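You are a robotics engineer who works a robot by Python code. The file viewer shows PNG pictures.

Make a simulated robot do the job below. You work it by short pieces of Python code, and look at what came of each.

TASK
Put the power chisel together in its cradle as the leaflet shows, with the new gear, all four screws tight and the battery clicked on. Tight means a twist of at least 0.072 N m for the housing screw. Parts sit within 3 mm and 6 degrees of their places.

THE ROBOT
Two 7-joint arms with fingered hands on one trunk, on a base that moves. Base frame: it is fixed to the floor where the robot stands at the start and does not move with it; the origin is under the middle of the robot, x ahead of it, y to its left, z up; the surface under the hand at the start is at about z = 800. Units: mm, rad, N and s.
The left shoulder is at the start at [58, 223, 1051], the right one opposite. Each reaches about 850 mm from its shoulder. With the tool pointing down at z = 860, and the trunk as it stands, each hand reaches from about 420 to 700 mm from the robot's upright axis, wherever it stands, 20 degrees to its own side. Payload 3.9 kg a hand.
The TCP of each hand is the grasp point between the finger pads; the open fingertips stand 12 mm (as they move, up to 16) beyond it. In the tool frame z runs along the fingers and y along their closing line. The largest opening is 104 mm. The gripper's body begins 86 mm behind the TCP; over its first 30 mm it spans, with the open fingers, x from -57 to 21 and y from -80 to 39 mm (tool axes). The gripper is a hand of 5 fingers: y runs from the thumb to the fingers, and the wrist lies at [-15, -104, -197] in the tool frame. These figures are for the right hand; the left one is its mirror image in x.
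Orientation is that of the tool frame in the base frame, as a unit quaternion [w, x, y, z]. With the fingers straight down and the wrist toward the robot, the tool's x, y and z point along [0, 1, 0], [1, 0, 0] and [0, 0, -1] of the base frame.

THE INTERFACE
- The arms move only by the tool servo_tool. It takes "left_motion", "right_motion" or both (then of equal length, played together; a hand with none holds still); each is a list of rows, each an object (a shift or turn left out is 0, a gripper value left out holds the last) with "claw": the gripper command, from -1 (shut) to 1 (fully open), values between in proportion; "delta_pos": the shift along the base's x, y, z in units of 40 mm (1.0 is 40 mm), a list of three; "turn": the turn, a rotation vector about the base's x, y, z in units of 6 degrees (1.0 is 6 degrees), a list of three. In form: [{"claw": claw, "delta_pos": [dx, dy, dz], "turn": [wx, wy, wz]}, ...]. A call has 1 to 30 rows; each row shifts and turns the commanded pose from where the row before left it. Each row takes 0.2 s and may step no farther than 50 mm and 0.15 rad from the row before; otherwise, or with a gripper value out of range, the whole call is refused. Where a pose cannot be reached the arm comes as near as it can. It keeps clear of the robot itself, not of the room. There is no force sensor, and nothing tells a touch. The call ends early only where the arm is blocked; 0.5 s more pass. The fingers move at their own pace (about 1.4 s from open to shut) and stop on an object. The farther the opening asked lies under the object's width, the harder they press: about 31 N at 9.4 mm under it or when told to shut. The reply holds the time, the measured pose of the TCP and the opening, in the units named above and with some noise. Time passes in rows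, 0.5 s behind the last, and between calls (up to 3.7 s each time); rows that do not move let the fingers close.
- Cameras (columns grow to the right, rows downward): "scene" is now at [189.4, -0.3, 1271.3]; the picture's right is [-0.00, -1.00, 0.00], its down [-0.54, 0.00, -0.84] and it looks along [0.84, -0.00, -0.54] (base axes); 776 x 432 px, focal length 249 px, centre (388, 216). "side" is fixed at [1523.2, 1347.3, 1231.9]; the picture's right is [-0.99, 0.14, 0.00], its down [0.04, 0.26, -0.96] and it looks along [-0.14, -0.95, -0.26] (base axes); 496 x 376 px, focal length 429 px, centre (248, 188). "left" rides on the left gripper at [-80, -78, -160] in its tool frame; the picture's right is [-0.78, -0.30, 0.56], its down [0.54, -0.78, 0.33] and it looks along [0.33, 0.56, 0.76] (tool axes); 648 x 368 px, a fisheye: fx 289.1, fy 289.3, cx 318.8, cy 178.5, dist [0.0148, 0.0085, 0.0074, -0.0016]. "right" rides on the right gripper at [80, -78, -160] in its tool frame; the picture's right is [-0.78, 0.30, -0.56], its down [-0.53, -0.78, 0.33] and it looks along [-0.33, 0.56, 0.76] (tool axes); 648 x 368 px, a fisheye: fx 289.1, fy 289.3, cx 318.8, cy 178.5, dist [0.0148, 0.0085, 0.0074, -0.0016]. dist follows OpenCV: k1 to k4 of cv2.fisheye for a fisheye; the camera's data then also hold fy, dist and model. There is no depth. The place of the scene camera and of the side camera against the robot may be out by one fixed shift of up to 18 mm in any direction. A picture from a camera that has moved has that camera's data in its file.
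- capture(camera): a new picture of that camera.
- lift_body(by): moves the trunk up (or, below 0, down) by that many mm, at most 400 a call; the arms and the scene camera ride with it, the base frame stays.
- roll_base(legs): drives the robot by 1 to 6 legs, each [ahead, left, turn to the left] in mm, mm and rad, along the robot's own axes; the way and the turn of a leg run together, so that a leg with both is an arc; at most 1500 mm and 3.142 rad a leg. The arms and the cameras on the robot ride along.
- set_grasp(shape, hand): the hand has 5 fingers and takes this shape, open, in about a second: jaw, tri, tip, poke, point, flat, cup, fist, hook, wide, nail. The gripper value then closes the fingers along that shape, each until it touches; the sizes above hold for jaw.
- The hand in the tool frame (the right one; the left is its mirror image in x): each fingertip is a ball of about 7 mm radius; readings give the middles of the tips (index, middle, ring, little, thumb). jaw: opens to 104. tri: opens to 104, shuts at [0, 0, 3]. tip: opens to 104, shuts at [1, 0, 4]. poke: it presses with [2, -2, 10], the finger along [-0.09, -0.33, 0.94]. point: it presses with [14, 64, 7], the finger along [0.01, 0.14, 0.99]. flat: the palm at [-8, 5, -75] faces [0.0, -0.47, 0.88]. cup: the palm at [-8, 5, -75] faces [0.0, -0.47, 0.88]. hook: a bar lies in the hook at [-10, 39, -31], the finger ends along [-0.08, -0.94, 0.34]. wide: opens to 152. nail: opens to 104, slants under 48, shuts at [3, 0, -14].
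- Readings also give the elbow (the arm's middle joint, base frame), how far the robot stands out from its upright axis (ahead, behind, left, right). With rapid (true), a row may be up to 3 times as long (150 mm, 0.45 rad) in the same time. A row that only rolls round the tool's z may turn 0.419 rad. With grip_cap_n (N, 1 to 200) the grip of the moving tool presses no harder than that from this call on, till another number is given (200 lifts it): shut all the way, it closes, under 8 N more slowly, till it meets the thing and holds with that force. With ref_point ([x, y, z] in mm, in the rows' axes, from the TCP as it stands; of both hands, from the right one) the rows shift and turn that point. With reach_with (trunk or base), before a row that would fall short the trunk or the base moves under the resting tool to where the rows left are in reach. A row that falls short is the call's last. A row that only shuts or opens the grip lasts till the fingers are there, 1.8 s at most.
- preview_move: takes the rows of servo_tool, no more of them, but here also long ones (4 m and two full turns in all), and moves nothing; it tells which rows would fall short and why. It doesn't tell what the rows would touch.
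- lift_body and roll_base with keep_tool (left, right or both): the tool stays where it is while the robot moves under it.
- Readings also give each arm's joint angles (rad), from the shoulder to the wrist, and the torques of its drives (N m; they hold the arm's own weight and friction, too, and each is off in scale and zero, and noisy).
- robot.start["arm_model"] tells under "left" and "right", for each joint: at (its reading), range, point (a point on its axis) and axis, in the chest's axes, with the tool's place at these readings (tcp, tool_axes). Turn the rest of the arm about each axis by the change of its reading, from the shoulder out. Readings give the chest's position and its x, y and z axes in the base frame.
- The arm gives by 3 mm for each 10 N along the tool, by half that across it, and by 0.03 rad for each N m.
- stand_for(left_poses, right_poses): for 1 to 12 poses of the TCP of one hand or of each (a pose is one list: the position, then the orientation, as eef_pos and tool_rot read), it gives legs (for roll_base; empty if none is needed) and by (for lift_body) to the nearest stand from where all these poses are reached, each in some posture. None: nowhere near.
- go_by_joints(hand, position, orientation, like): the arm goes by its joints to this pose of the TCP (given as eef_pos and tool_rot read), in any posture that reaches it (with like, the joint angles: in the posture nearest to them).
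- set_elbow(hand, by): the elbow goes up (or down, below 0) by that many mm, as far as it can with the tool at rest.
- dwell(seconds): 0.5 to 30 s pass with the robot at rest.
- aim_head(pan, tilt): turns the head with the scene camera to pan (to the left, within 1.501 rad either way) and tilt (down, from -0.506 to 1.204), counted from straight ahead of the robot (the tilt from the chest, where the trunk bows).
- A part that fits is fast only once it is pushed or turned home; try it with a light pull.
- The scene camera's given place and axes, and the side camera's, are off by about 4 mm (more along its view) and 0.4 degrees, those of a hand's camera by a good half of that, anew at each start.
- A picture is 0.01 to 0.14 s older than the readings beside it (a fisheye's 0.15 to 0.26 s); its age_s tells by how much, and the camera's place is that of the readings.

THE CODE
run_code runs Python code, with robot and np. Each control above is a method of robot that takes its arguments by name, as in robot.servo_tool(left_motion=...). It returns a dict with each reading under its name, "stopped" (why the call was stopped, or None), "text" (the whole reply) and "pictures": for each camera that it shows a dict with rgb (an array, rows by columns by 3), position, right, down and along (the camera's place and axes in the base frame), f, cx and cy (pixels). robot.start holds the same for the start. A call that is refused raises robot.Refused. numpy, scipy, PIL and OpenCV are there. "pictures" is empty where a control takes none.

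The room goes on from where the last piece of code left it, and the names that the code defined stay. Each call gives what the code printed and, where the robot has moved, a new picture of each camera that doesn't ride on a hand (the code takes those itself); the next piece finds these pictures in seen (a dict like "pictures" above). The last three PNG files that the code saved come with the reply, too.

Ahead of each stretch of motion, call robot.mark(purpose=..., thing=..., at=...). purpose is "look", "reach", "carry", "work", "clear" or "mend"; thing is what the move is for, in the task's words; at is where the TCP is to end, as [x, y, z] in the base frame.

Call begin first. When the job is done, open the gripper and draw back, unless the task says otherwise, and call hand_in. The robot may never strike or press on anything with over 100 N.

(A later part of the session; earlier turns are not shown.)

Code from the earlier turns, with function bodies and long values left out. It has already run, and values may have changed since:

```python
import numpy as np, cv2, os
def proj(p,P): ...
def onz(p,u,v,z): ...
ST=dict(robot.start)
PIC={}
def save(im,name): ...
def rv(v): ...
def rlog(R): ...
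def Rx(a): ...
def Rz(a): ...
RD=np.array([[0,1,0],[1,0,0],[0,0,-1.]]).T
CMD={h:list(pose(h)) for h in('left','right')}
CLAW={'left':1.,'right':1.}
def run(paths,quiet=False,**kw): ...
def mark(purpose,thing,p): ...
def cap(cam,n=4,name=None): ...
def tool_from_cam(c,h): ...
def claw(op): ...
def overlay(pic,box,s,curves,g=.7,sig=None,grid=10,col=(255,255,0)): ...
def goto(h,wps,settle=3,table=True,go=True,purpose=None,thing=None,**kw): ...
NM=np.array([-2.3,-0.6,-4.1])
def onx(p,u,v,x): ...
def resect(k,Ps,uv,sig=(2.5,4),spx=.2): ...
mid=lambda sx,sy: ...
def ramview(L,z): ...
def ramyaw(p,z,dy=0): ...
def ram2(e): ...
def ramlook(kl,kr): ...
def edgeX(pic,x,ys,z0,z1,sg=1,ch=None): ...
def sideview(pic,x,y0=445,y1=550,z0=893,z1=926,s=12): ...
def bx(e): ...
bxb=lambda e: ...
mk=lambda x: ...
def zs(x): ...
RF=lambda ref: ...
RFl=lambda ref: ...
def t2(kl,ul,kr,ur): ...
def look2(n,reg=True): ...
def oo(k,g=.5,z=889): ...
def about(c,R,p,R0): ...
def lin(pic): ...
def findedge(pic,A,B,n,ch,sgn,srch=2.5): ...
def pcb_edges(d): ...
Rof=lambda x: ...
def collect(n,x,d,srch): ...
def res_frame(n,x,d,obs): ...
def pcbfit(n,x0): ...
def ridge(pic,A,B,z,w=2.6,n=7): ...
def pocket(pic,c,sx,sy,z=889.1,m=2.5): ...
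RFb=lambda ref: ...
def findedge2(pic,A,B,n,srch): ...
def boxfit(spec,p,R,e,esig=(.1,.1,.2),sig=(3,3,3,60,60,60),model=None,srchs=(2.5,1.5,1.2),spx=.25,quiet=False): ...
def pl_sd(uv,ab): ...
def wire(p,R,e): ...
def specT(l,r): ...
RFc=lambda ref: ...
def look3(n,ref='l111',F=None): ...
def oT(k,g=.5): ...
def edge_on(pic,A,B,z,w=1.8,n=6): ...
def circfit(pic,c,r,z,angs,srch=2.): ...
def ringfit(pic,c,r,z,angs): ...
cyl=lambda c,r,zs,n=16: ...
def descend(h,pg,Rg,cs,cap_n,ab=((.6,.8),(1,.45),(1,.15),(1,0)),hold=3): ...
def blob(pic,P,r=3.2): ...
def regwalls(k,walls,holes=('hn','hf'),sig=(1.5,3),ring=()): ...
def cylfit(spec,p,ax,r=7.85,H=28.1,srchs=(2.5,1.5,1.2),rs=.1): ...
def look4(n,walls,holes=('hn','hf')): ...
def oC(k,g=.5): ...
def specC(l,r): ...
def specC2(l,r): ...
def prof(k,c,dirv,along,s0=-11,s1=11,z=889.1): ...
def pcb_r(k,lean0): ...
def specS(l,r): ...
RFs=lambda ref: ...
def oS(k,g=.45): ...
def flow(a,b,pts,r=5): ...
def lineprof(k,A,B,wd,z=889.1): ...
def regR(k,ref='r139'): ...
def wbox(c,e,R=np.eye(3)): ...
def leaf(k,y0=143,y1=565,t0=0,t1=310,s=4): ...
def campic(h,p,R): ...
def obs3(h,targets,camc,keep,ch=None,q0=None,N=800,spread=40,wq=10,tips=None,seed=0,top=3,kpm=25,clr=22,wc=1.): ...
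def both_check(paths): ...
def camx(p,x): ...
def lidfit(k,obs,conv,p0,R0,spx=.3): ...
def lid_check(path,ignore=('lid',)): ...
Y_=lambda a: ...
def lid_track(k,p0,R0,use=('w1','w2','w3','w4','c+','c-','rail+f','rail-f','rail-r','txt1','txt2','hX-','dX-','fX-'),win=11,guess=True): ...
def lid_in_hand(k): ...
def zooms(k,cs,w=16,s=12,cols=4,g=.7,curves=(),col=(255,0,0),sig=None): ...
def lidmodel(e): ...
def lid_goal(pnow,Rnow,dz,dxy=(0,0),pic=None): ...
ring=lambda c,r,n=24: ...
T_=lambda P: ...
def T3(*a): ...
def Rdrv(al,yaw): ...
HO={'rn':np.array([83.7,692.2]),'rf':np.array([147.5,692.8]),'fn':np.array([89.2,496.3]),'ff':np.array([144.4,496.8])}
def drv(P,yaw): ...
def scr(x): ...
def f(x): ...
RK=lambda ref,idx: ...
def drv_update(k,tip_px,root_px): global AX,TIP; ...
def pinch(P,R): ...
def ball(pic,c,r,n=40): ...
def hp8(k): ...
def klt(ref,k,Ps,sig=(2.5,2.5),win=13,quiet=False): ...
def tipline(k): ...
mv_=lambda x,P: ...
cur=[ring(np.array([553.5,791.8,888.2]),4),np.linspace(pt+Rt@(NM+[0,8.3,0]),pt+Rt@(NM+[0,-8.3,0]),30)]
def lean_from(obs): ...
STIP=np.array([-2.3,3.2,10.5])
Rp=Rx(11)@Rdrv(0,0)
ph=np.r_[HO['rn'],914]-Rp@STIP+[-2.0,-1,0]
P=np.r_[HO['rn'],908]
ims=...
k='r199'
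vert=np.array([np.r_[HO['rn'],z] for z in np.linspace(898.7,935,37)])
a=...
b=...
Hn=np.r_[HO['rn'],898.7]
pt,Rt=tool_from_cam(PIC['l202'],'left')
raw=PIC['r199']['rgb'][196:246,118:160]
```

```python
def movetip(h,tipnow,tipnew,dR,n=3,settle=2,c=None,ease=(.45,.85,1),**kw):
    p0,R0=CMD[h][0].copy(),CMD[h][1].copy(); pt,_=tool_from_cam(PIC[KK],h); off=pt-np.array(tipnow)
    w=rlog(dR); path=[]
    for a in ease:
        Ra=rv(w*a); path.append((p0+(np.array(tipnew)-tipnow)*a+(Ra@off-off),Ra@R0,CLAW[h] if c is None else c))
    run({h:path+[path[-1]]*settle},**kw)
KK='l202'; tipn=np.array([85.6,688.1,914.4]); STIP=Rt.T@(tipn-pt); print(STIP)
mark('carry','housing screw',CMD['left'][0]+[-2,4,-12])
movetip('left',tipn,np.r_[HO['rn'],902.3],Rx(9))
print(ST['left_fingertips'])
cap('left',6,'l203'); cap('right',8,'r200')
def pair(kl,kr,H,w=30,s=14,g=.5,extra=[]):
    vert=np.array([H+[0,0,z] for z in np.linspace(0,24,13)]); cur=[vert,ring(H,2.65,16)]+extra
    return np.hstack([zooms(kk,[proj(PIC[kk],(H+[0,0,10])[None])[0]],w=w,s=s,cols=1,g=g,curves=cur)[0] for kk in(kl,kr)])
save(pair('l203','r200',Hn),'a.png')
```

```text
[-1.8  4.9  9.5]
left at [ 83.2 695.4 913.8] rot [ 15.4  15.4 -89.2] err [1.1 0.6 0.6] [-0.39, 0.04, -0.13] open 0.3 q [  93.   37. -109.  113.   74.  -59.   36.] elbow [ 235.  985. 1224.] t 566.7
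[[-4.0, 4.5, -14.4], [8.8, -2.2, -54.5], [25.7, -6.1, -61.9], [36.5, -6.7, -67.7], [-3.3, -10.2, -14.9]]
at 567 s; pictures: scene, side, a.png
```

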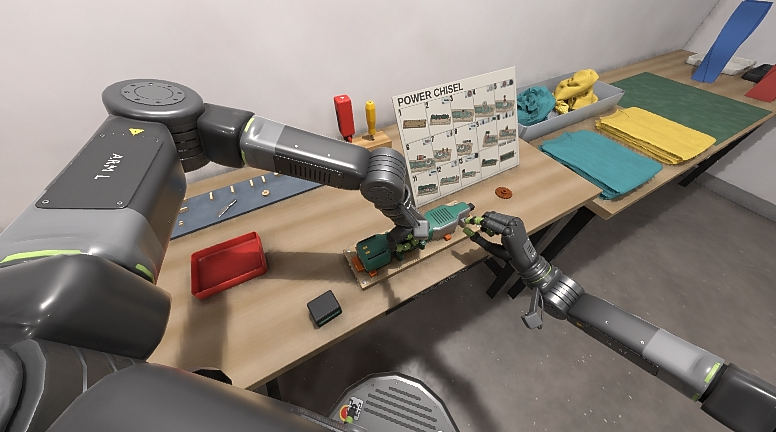

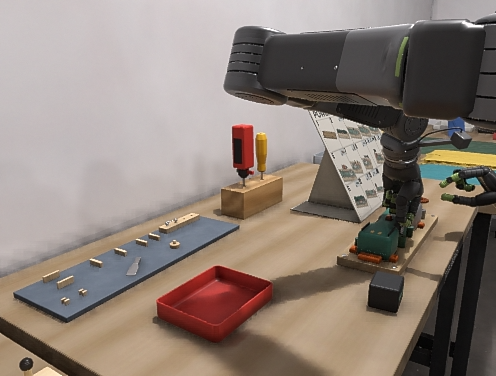

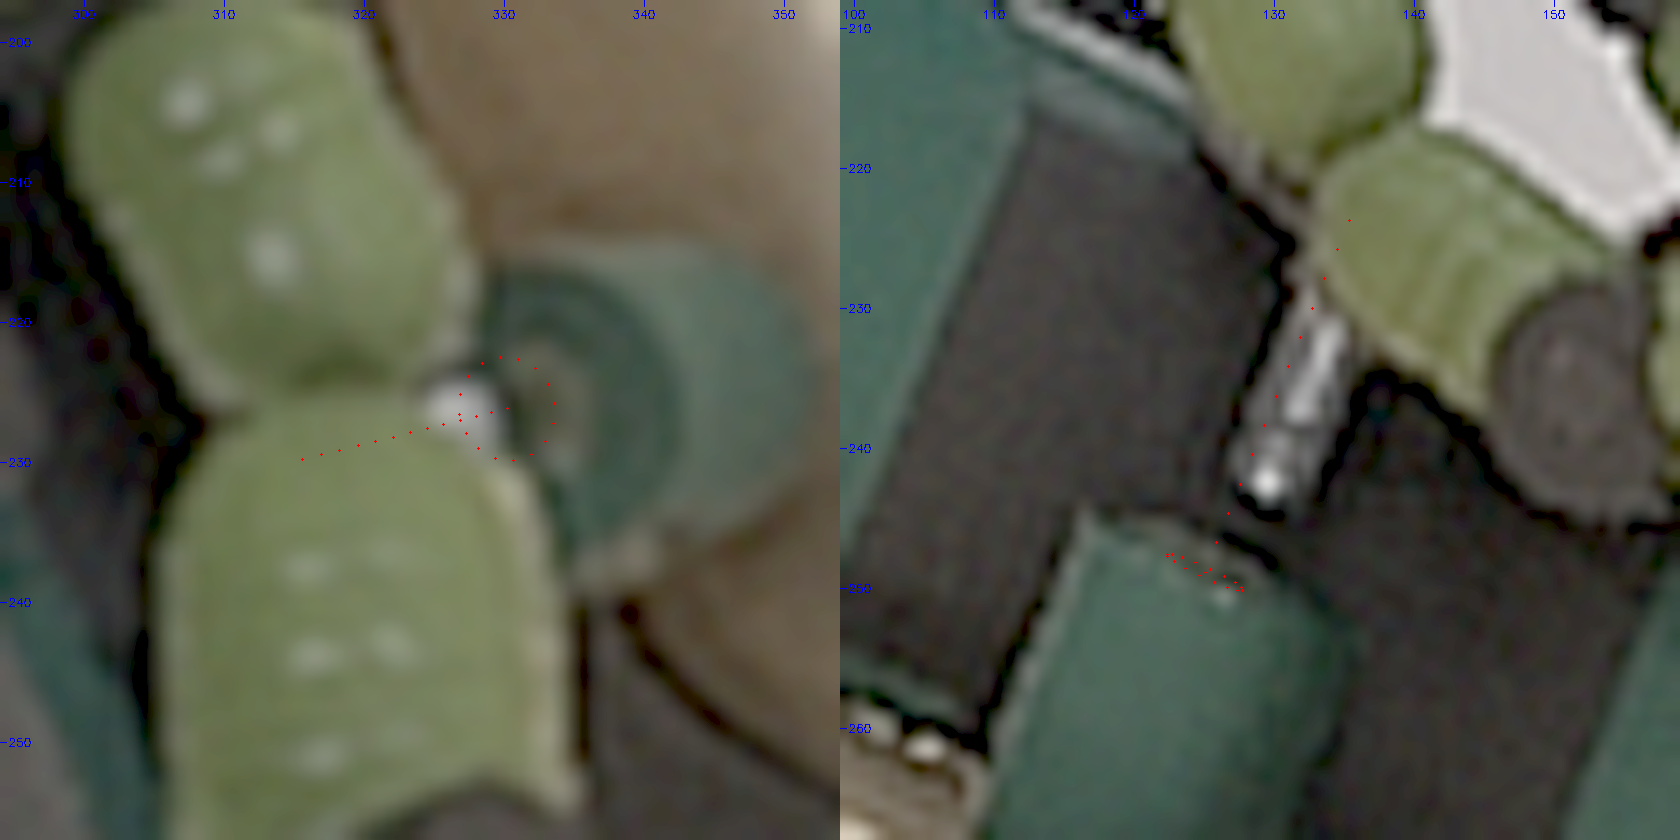

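```python
resect('l203',[Hn],[(332.5,226.3)],sig=(2,1.2)); resect('r200',[Hn],[(125.6,249.3)],sig=(2,1.2))
pt,Rt=tool_from_cam(PIC['l203'],'left'); print('tool',pt,CMD['left'][0],'model tip',pt+Rt@STIP)
T_,res=t2('l203',(327.7,227),'r200',(129.2,243.9)); print(T_,res)
def screwcur(tip,d=(0,0,-1),r=2.2):
    d=np.array(d,float); d/=np.linalg.norm(d); a=np.cross(d,[1,0,0.]); a/=np.linalg.norm(a); b=np.cross(d,a)
    rg=lambda c,r,n=16:np.array([c+r*(a*np.cos(t)+b*np.sin(t)) for t in np.linspace(0,2*np.pi,n,endpoint=False)])
    return [rg(tip,r),rg(tip-8*d,r),rg(tip-16*d,4),rg(tip-19*d,4)]
save(np.hstack([zooms(kk,[proj(PIC[kk],(Hn+[0,0,6])[None])[0]],w=16,s=26,cols=1,g=.5,curves=[ring(Hn,2.65,24),ring(Hn,8,36)]+screwcur(T_))[0] for kk in('l203','r200')]),'a.png')
```

```text
resect [ 1.3 -0.8  0.5 -0.1 -0.1 -0. ] [[-0.0, -0.0]]
resect [-0.2  0.5  0.1  0.  -0.   0.1] [[-0.0, -0.0]]
tool [ 84.9 693.2 914.2] [ 82.1 694.8 913.2] model tip [ 83.1 691.8 903.6]
[ 84.8 691.5 904.3] [array([-0.1, -0. ]), array([-0., -0.])]
at 567 s; pictures: a.png
```

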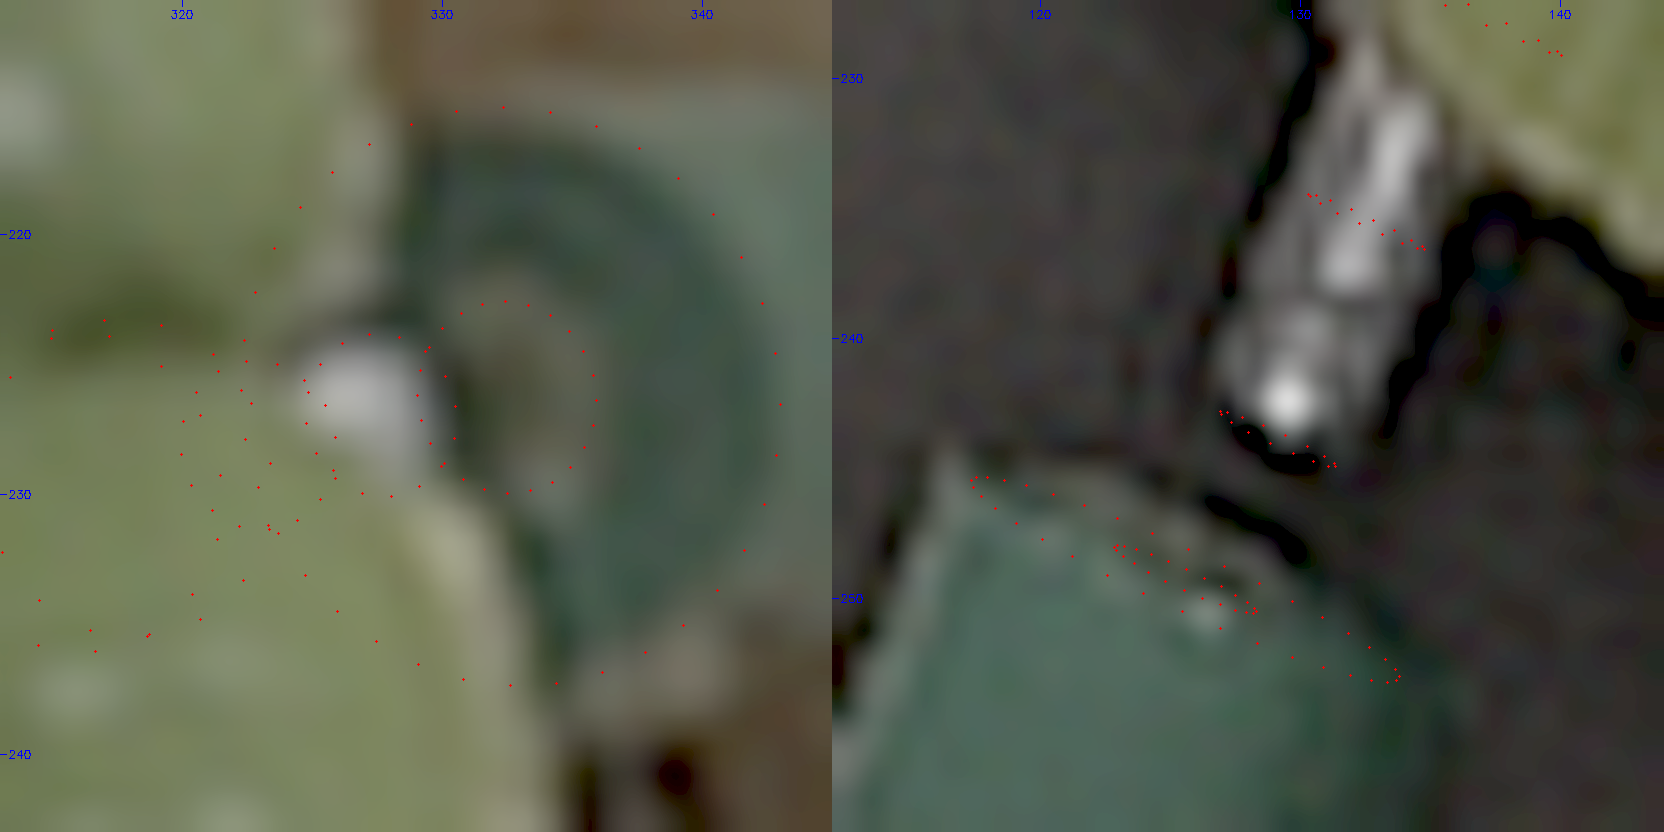

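```python
p0,R0=CMD['left'][0].copy(),CMD['left'][1].copy(); d=np.array([-1.1,0.7,0])
mark('carry','housing screw',p0+d+[0,0,-9])
run({'left':[(p0+d+[0,0,z],R0,-1) for z in(-2,-4.5,-7,-9,-9)]})
print(ST['left_fingertips'])
cap('left',6,'l204'); cap('right',8,'r201')
save(pair('l204','r201',Hn),'a.png')
```

```text
left at [ 80.8 691.4 910.3] rot [ 15.1  14.1 -89.1] err [-0.2 -4.1  6.1] [-1.39, -0.6, -0.06] open 0.3 q [  93.   37. -109.  113.   72.  -58.   38.] elbow [ 236.  983. 1223.] t 568.1
[[-3.9, 2.9, -12.9], [7.7, -4.6, -58.1], [25.3, -5.3, -65.0], [35.6, -5.8, -69.5], [-1.2, -7.5, -15.9]]
at 568 s; pictures: scene, side, a.png
```

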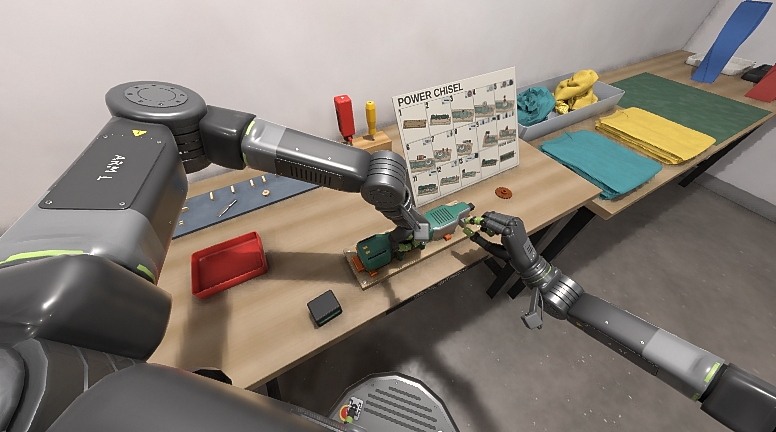

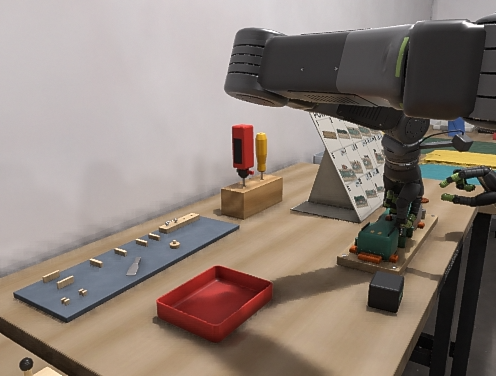

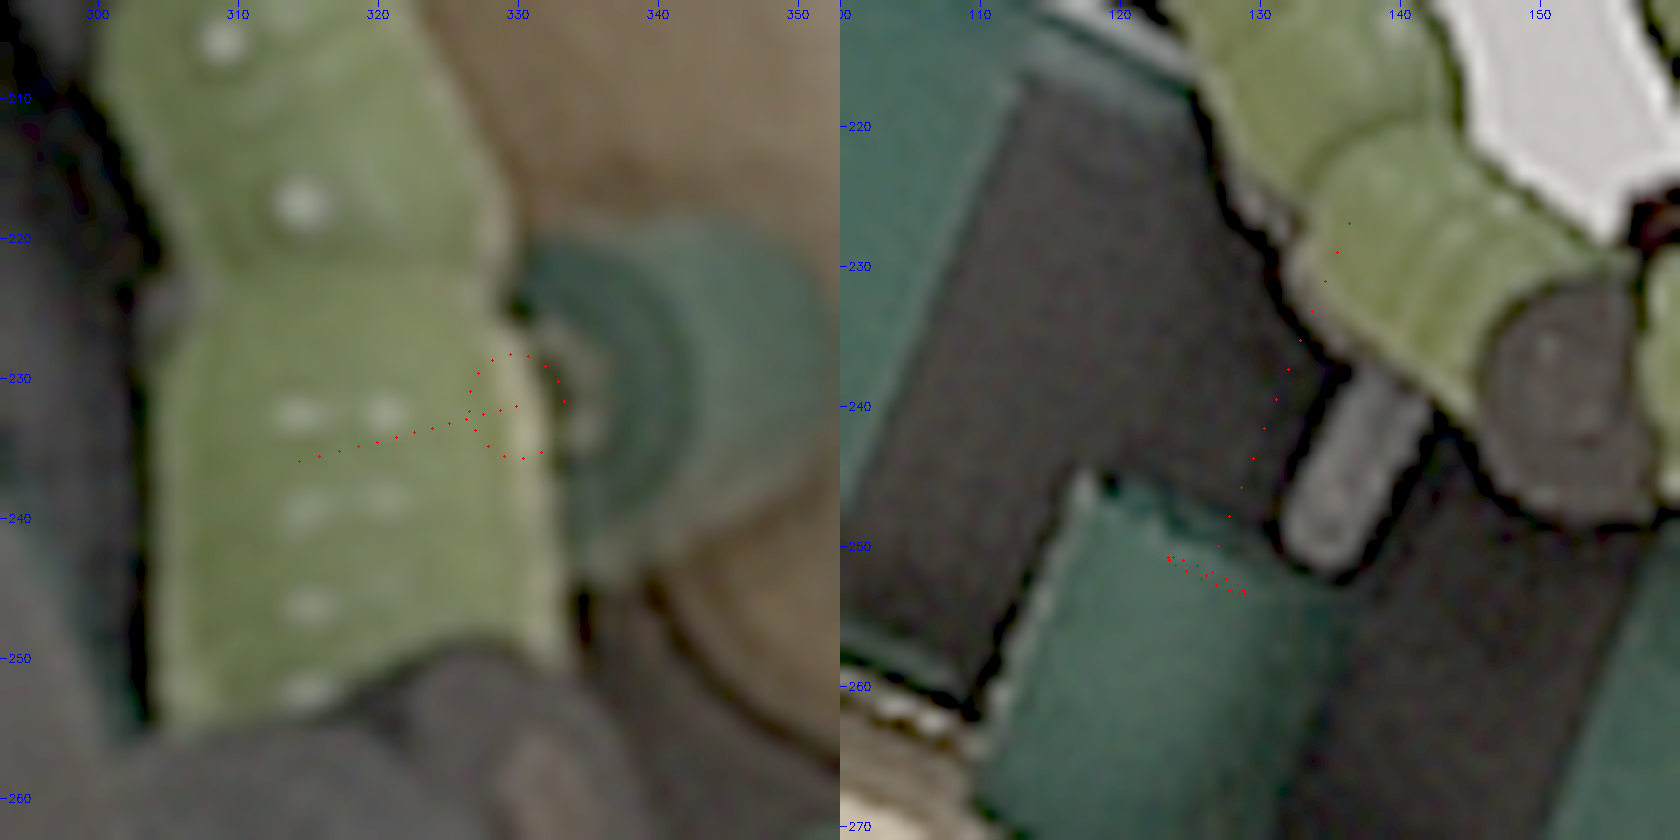

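```python
cap('left',6,'l205'); cap('right',8,'r202'); cap('side',8,'d30'); cap('scene',8,'s19')
save(np.hstack([overlay(PIC['l205'],(270,170,370,270),9,[],g=.5),overlay(PIC['r202'],(95,180,195,280),9,[],g=.5)]),'a.png')
save(np.hstack([zooms(kk,[proj(PIC[kk],Hn[None])[0]],w=30,s=14,cols=1,g=.6)[0] for kk in('d30','s19')]),'b.png')
resect('l205',[Hn],[(332.8,230.5)],sig=(2,1.2)); resect('r202',[Hn],[(126.0,249.6)],sig=(2,1.2))
for z in (912,916,920): print(onz(PIC['l205'],305.5,225.5,z).round(1))
for x in (84,88,92): print(onx(PIC['r202'],134,251.3,x).round(1),onx(PIC['r202'],140.3,238,x).round(1))
```

```text
resect [ 2.2 -0.   0.7 -0.  -0.1  0. ] [[-0.0, 0.0]]
resect [ 0.3 -0.9 -1.9 -0.1  0.1 -0.1] [[0.0, 0.0]]
[ 94.2 681.3 912. ]
[ 92.1 682.  916. ]
[ 89.9 682.8 920. ]
[ 84.  684.4 900.7] [ 84.  683.5 913.7]
[ 88.  686.4 900.2] [ 88.  685.5 913.4]
[ 92.  688.3 899.6] [ 92.  687.4 913. ]
at 568 s; pictures: a.png, b.png
```

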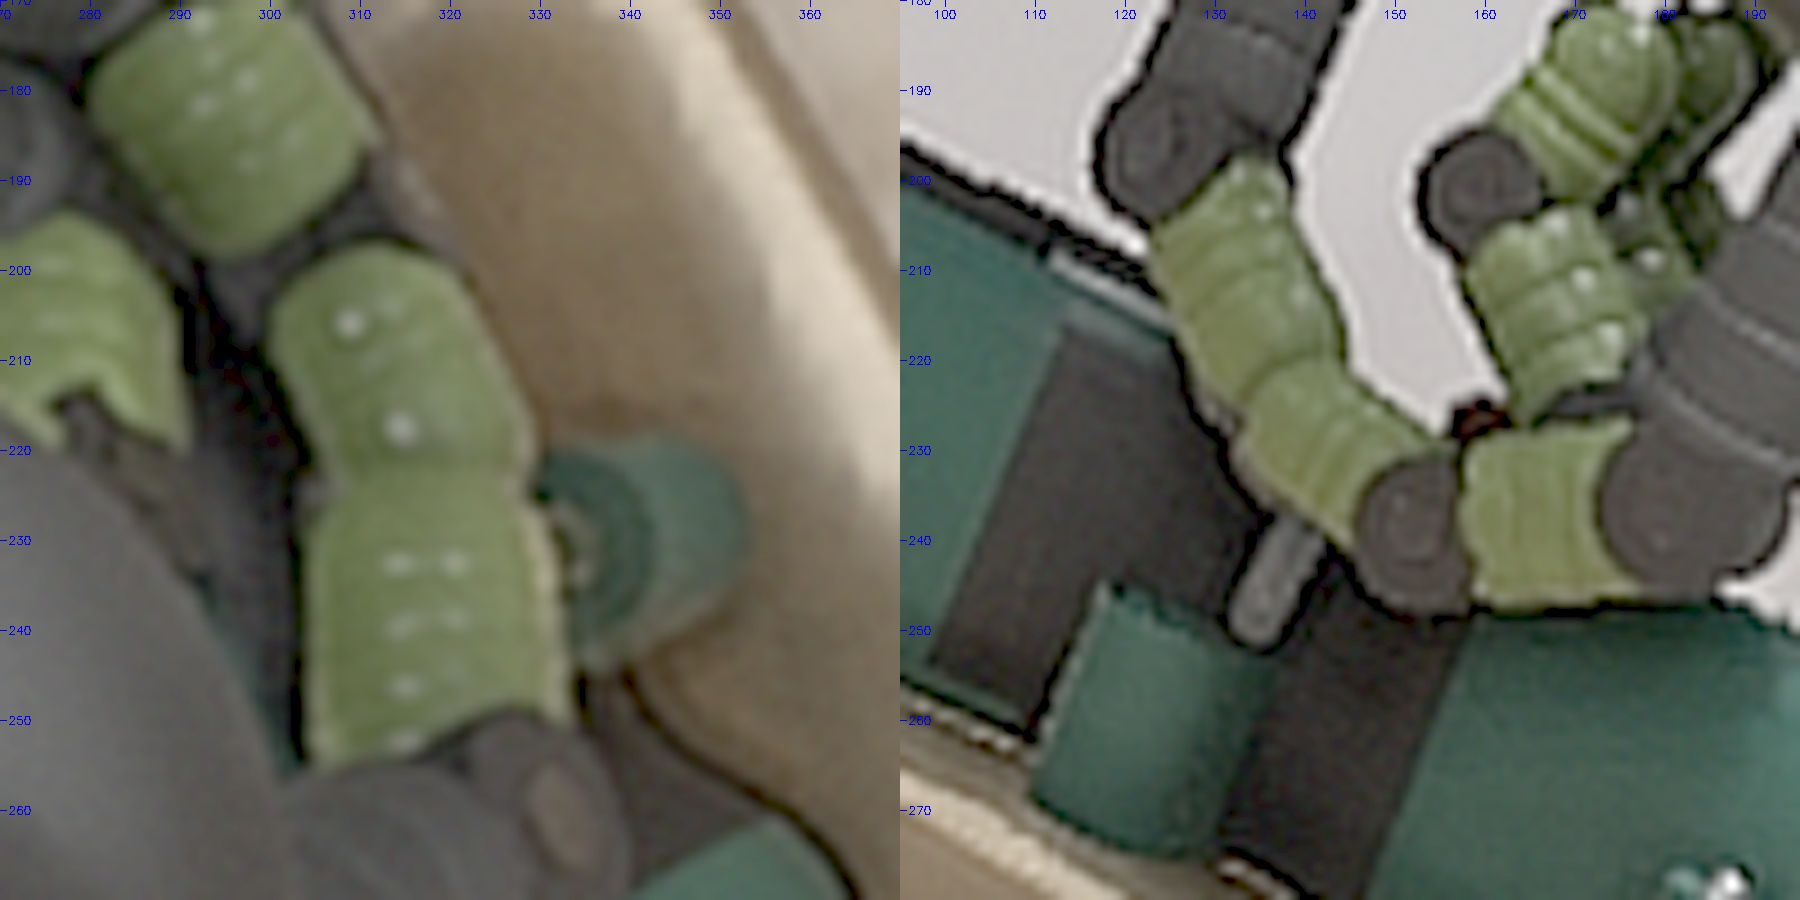

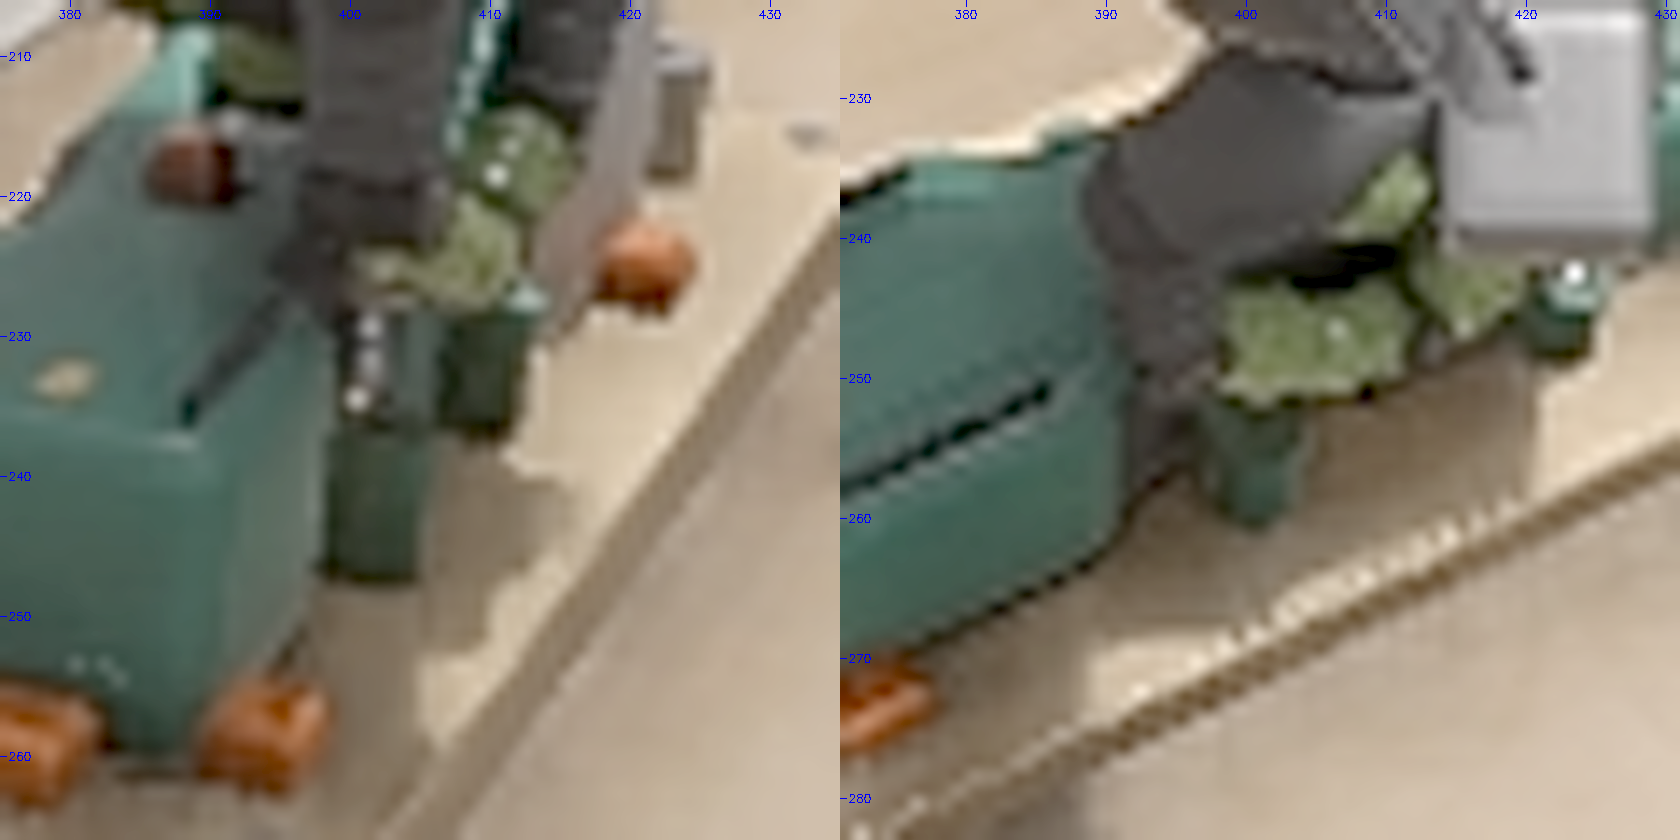

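```python
pt,Rt=tool_from_cam(PIC['l205'],'left'); pt3,Rt3=tool_from_cam(PIC['l203'],'left')
print(pt,pt3,np.degrees(rlog(Rt@Rt3.T)),CMD['left'][0])
ft=np.array(ST['left_fingertips']); I_=pt+Rt@(ft[0]+[.6,-.5,0]); Th=pt+Rt@(ft[4]+[.6,-.5,0]); print('index',I_,'thumb',Th)
resect('d30',[np.r_[HO['rn'],877+0.]],[(401.7,246.3)],sig=(5,3))
print(T3('d30',(400.6,235.0),'r202',(134,251.3))); print(T3('d30',(401.7,229.3),'r202',(140.3,238)))
tip_=np.array([87.7,686.3,899.3]); d_=np.array([1.9,1.9,-13.5])
cur=screwcur(tip_,d_)+[ring(Hn,2.9),ring(Hn,7.5,36)]
save(np.hstack([zooms(kk,[proj(PIC[kk],(Hn+[0,-4,12])[None])[0]],w=w_,s=s_,cols=1,g=.45,curves=cur+[ball(PIC[kk],I_,7),ball(PIC[kk],Th,7)])[0] for kk,w_,s_ in(('l205',24,13),('r202',24,13),('d30',12,26))]),'a.png')
```

```text
[ 84.5 690.5 911.8] [ 84.9 693.2 914.2] [-1.  -0.7  0. ] [ 81.  695.5 904.2]
index [ 81.  684.1 923.2] thumb [ 83.6 693.  929.4]
resect [-3.5 -0.7  0.  -0.1  0.4 -0.9] [[0.0, 0.0]]
Traceback (most recent call last):
  File "code430", line 5, in <module>
    print(T3('d30',(400.6,235.0),'r202',(134,251.3))); print(T3('d30',(401.7,229.3),'r202',(140.3,238)))
          ~~^^^^^^^^^^^^^^^^^^^^^^^^^^^^^^^^^^^^^^^^
  File "code363", line 3, in T3
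    P,r=tri([(PIC[k],*cv([uv])[0]) for k,cv,uv in a]); return P.round(1),np.abs(r).max().round(1)
              ~~~^^^
KeyError: 'd'
at 568 s; pictures: none, as the robot has not moved
```

```python
print(t2('d30',(400.6,235.0),'r202',(134,251.3))); print(t2('d30',(401.7,229.3),'r202',(140.3,238)))
tip_=np.array([87.7,686.3,899.3]); d_=np.array([1.9,1.9,-13.5])
cur=screwcur(tip_,d_)+[ring(Hn,2.9),ring(Hn,7.5,36),ring(Hn-[0,0,21.7],7.5,36)]
save(np.hstack([zooms(kk,[proj(PIC[kk],(Hn+[0,-4,8])[None])[0]],w=w_,s=s_,cols=1,g=.45,curves=cur+[ball(PIC[kk],I_,7),ball(PIC[kk],Th,7)])[0] for kk,w_,s_ in(('l205',26,12),('r202',26,12),('d30',13,24))]),'a.png')
```

```text
(array([ 89.3, 687.4, 899.1]), [array([-0.1, -0.5]), array([-0.7,  0.7])])
(array([ 88.6, 686.4, 911.8]), [array([-0. , -0.8]), array([-1.2,  1.3])])
at 568 s; pictures: a.png
```

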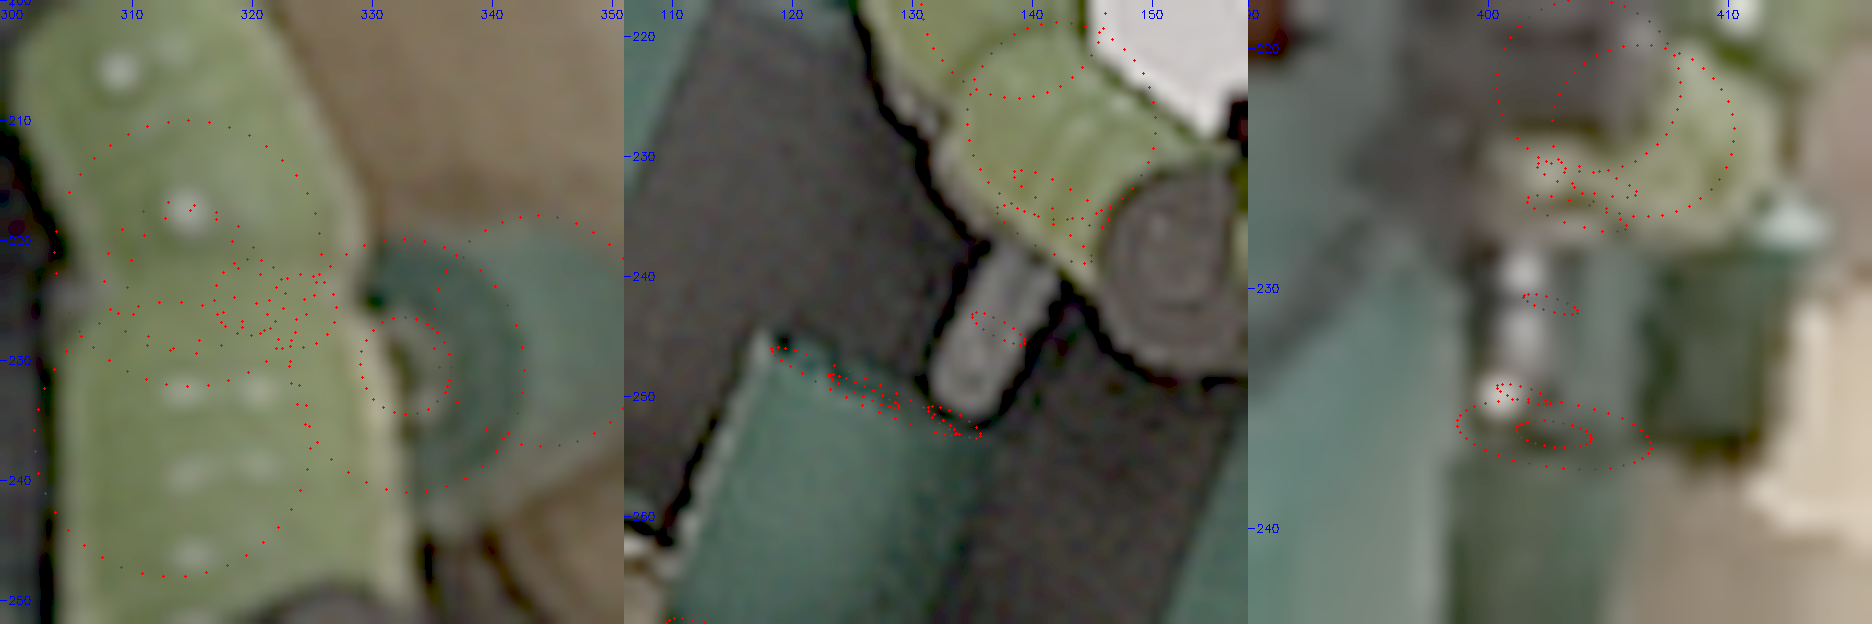

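```python
p0,R0=CMD['left'][0].copy(),CMD['left'][1].copy(); p1=np.array([82.0,693.8,912.2])
mark('mend','housing screw',p1)
run({'left':[(p0+(p1-p0)*a,R0,-1) for a in(.3,.55,.75,.9,1,1)]})
print(ST['left_fingertips'])
cap('left',6,'l206'); cap('right',8,'r203'); cap('side',8,'d31')
save(np.hstack([zooms(kk,[proj(PIC[kk],(Hn+[0,-4,8])[None])[0]],w=w_,s=s_,cols=1,g=.45)[0] for kk,w_,s_ in(('l206',39,8),('r203',39,8),('d31',13,24))]),'a.png')
```

```text
left at [ 81.3 693.1 912.5] rot [ 15.8  15.4 -89.1] err [-0.7 -0.7  0.3] [-0.15, -0.25, -0.08] open 0.3 q [  93.   36. -108.  113.   74.  -59.   36.] elbow [ 234.  983. 1223.] t 569.7
[[-4.9, 3.2, -14.5], [8.4, -3.0, -57.1], [25.3, -5.3, -65.0], [35.6, -5.8, -69.5], [-2.6, -6.8, -16.1]]
at 570 s; pictures: scene, side, a.png
```

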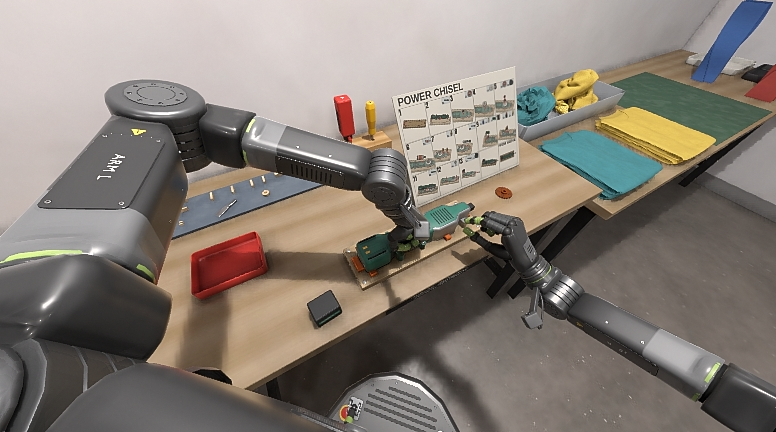

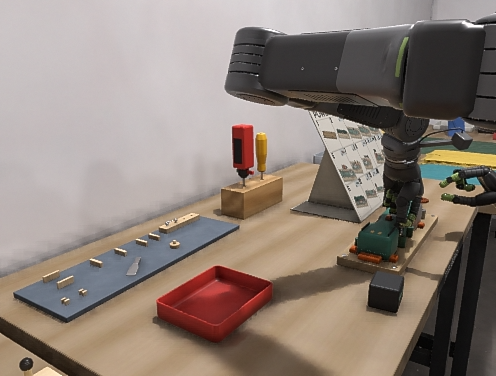

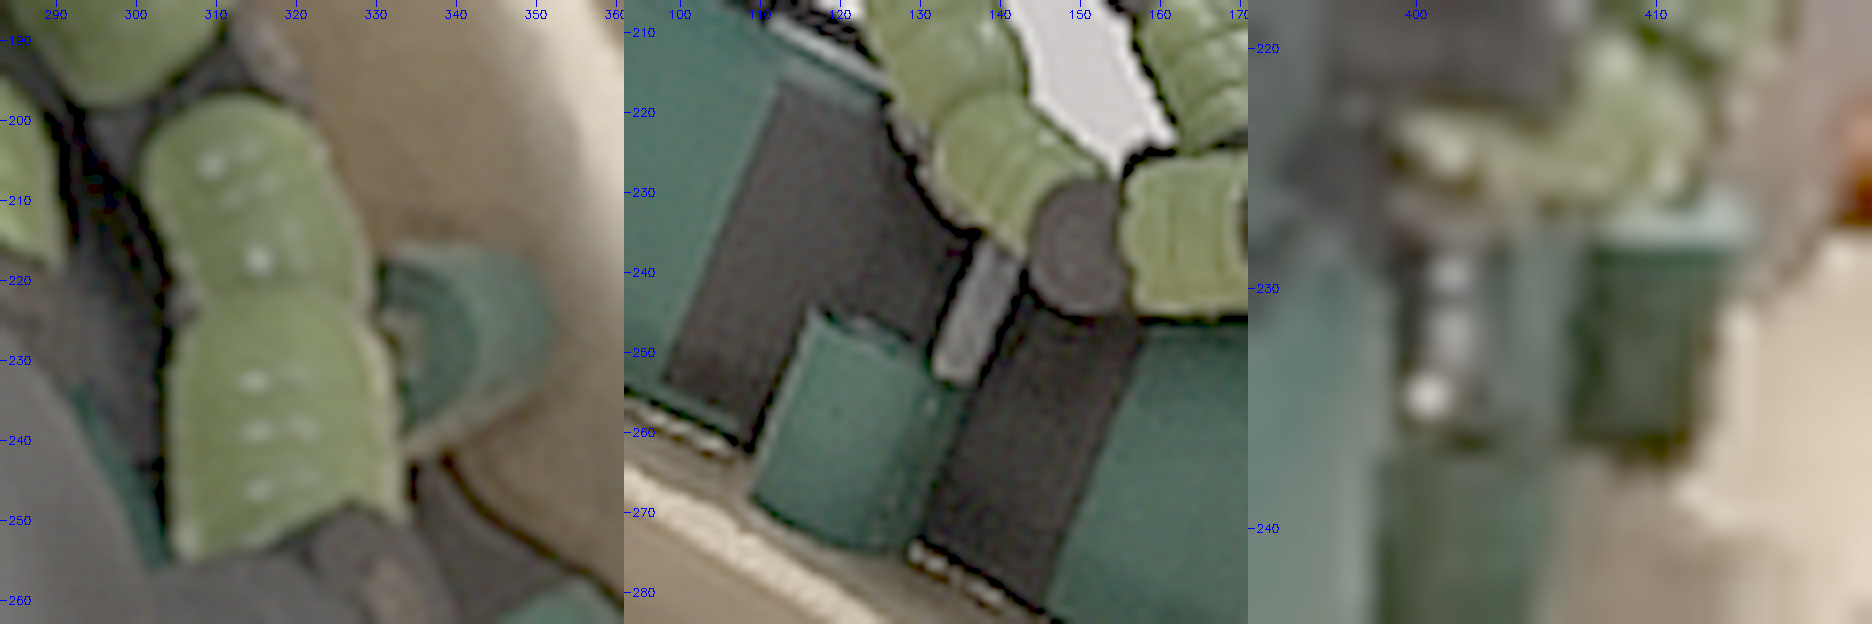

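```python
p0,R0=CMD['left'][0].copy(),CMD['left'][1].copy(); Rn=Rdrv(0,0)
p2=np.array([87.5,688,930.]); mark('mend','housing screw',p2)
path=[(p0+[-1,0,2.5],R0,-1),(p0+[-2,0,7],R0,-1),(p0+[-1,-1,13],Rx(-4)@R0,claw(6)),(p0+[2,-3,17],Rx(-10)@R0,claw(12)),(p2,Rx(-16)@R0,claw(15)),(p2,Rn,claw(15)),(p2,Rn,claw(15)),(p2,Rn,claw(15))]
run({'left':path},grip_cap_n=40)
print(ST['left_fingertips'])
cap('left',6,'l207'); cap('right',8,'r204'); cap('side',8,'d32')
save(np.hstack([zooms(kk,[proj(PIC[kk],(Hn+[0,-4,8])[None])[0]],w=w_,s=s_,cols=1,g=.45)[0] for kk,w_,s_ in(('l207',39,8),('r204',39,8),('d32',13,24))]),'a.png')
```

```text
left at [ 88.2 688.3 929.7] rot [ -0.1  -0.1 -90.1] err [ 0.7  0.3 -0.3] [-0.11, -0.04, -0.1] open 14.5 q [  90.   49. -107.  124.   53.  -47.   45.] elbow [ 242. 1053. 1205.] t 571.7
[[-3.1, 14.8, -14.0], [7.7, -4.0, -47.2], [25.1, -7.1, -55.2], [36.9, -7.9, -62.1], [-2.4, -14.9, -15.0]]
at 572 s; pictures: scene, side, a.png
```

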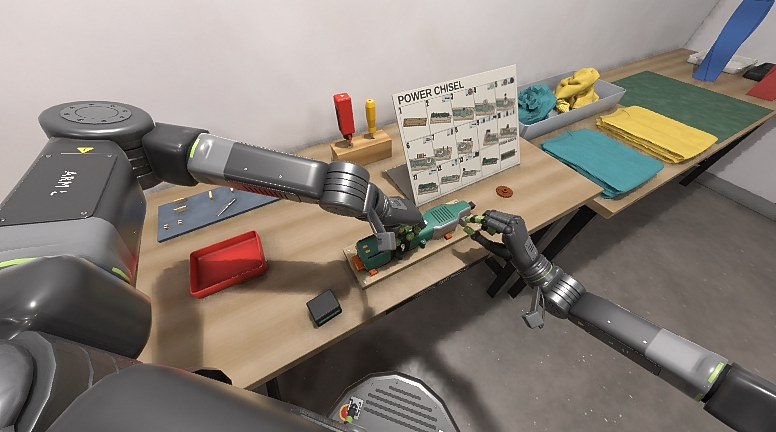

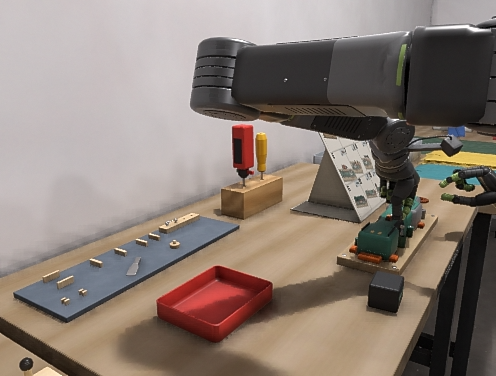

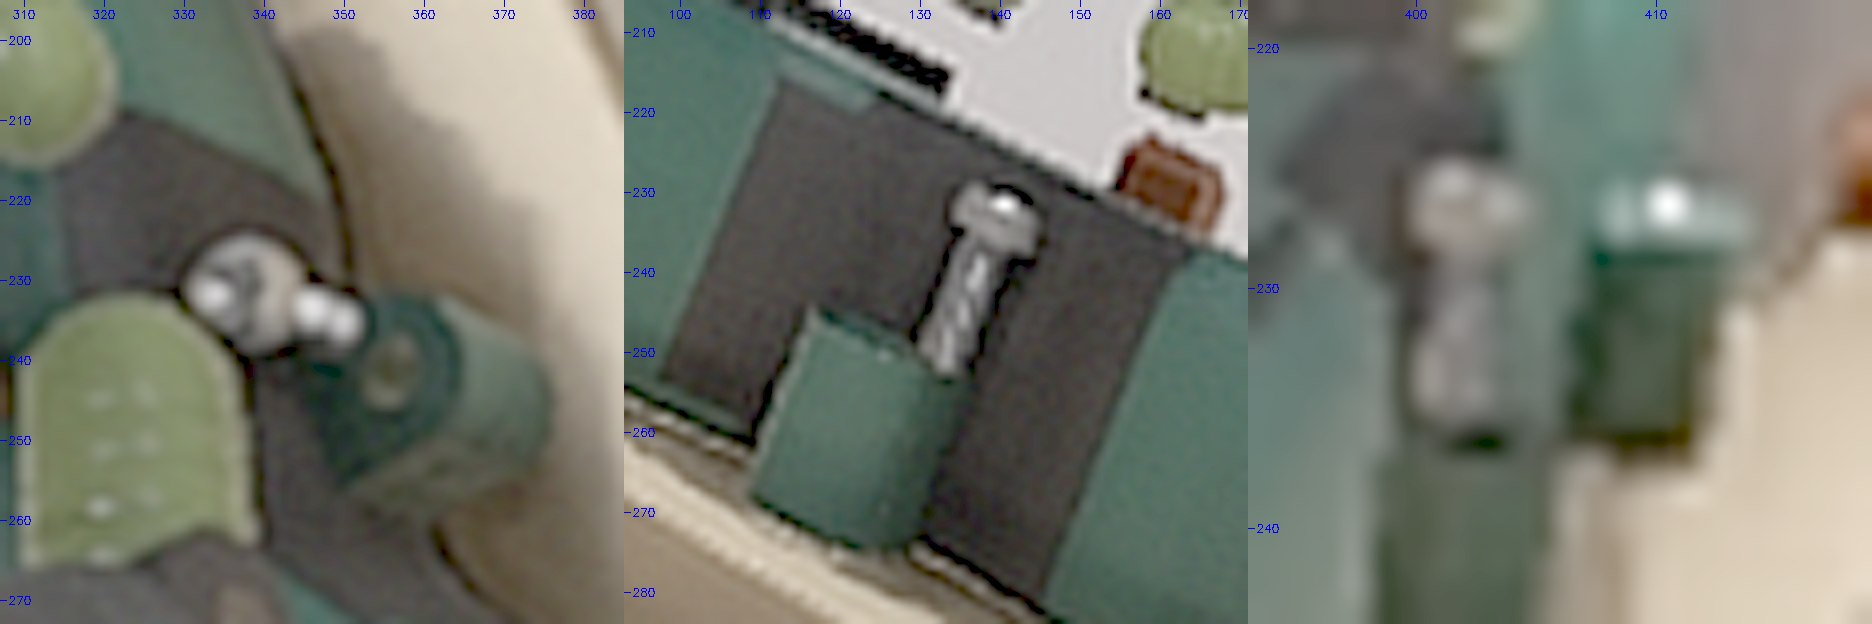

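```python
resect('l207',[Hn],[(355.8,241.6)],sig=(2,1.2)); resect('r204',[Hn],[(125.2,249.4)],sig=(2,1.2))
pt,Rt=tool_from_cam(PIC['l207'],'left'); print('tool',pt,CMD['left'][0])
print('head',t2('l207',(337.7,231.7),'r204',(139.6,233.4))); print('tip',t2('l207',(349.5,235.5),'r204',(132.4,251.6)))
ft=np.array(ST['left_fingertips']); I_=pt+Rt@(ft[0]+[.6,-.5,0]); Th=pt+Rt@(ft[4]+[.6,-.5,0]); print('index',I_,'thumb',Th)
nl=np.array([pt+Rt@(NM+[0,y,0]) for y in np.linspace(-8,8,9)])
save(np.hstack([overlay(PIC['r204'],(118,180,188,260),12,[nl,ball(PIC['r204'],I_,7),ball(PIC['r204'],Th,7)],g=.6,col=(255,0,0)),overlay(PIC['r204'],(118,180,188,260),12,[],g=.6)]),'a.png')
```

```text
resect [ 1.1 -1.2  0.8 -0.1 -0.1 -0. ] [[-0.0, -0.0]]
resect [ 0.2 -0.8 -1.7 -0.1  0.1 -0.1] [[0.0, 0.0]]
tool [ 90.  686.5 931.4] [ 87.5 688.  930. ]
head (array([ 86.4, 686.1, 917.1]), [array([0.1, 0.1]), array([ 0.1, -0. ])])
tip (array([ 86.1, 685.9, 899.7]), [array([0.1, 0.1]), array([ 0.1, -0. ])])
index [ 87.4 672.2 945.4] thumb [ 88.1 701.9 946.4]
at 572 s; pictures: a.png
```

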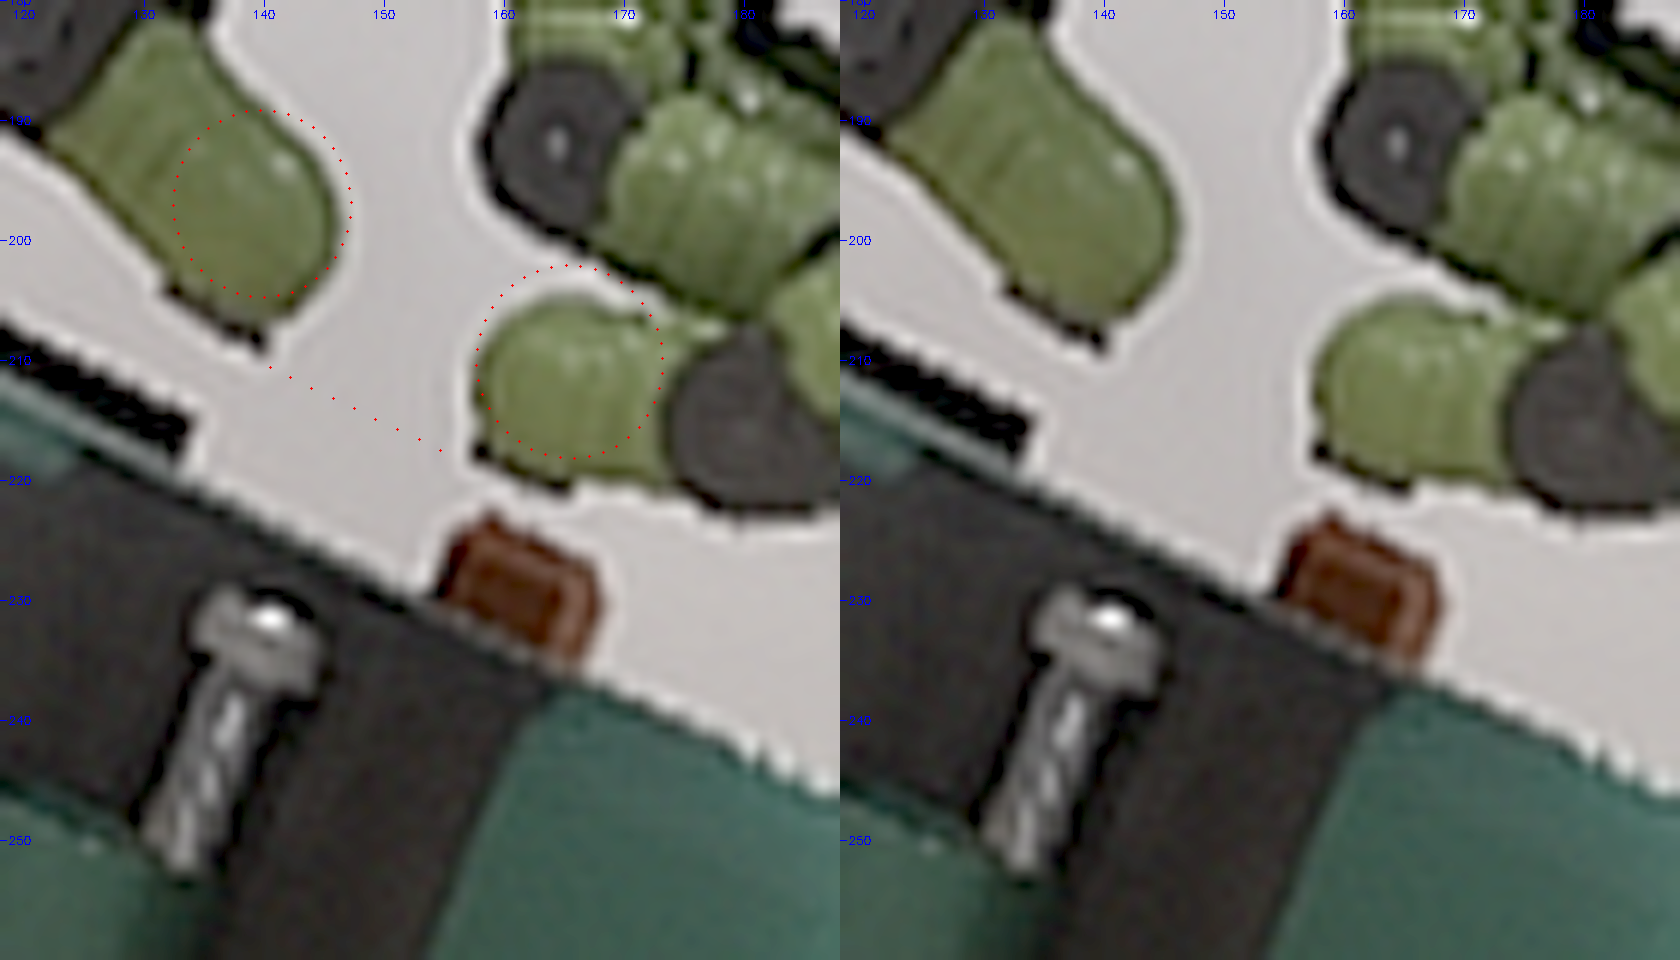

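```python
SP=np.array([86.3,686.0,898.7]); PN=np.array([-3.3,-2.4,-4.1])
pg=np.array([87.1,685.1,907.1]); mark('mend','housing screw',pg)
run({'left':[(pg+[0,0,z],Rn,claw(15)) for z in(18,12,8,6,6,6)]},grip_cap_n=2)
cap('left',6,'l208'); cap('right',8,'r205')
ft=np.array(ST['left_fingertips']); print(ft)
save(np.hstack([zooms(kk,[proj(PIC[kk],(SP+[0,0,14])[None])[0]],w=32,s=13,cols=1,g=.5)[0] for kk in('l208','r205')]),'a.png')
```

```text
left at [ 88.  684.4 915.2] rot [ -0.   -0.4 -90.1] err [ 0.9 -0.7  2.1] [-0.28, -0.23, -0.1] open 15.3 q [  88.   48. -107.  123.   50.  -46.   46.] elbow [ 242. 1047. 1195.] t 573.0
[[ -3.2  13.7 -15.5]
 [  7.7  -4.  -47.2]
 [ 25.1  -7.1 -55.2]
 [ 36.9  -7.9 -62.1]
 [ -2.4 -14.9 -15. ]]
at 573 s; pictures: scene, side, a.png
```

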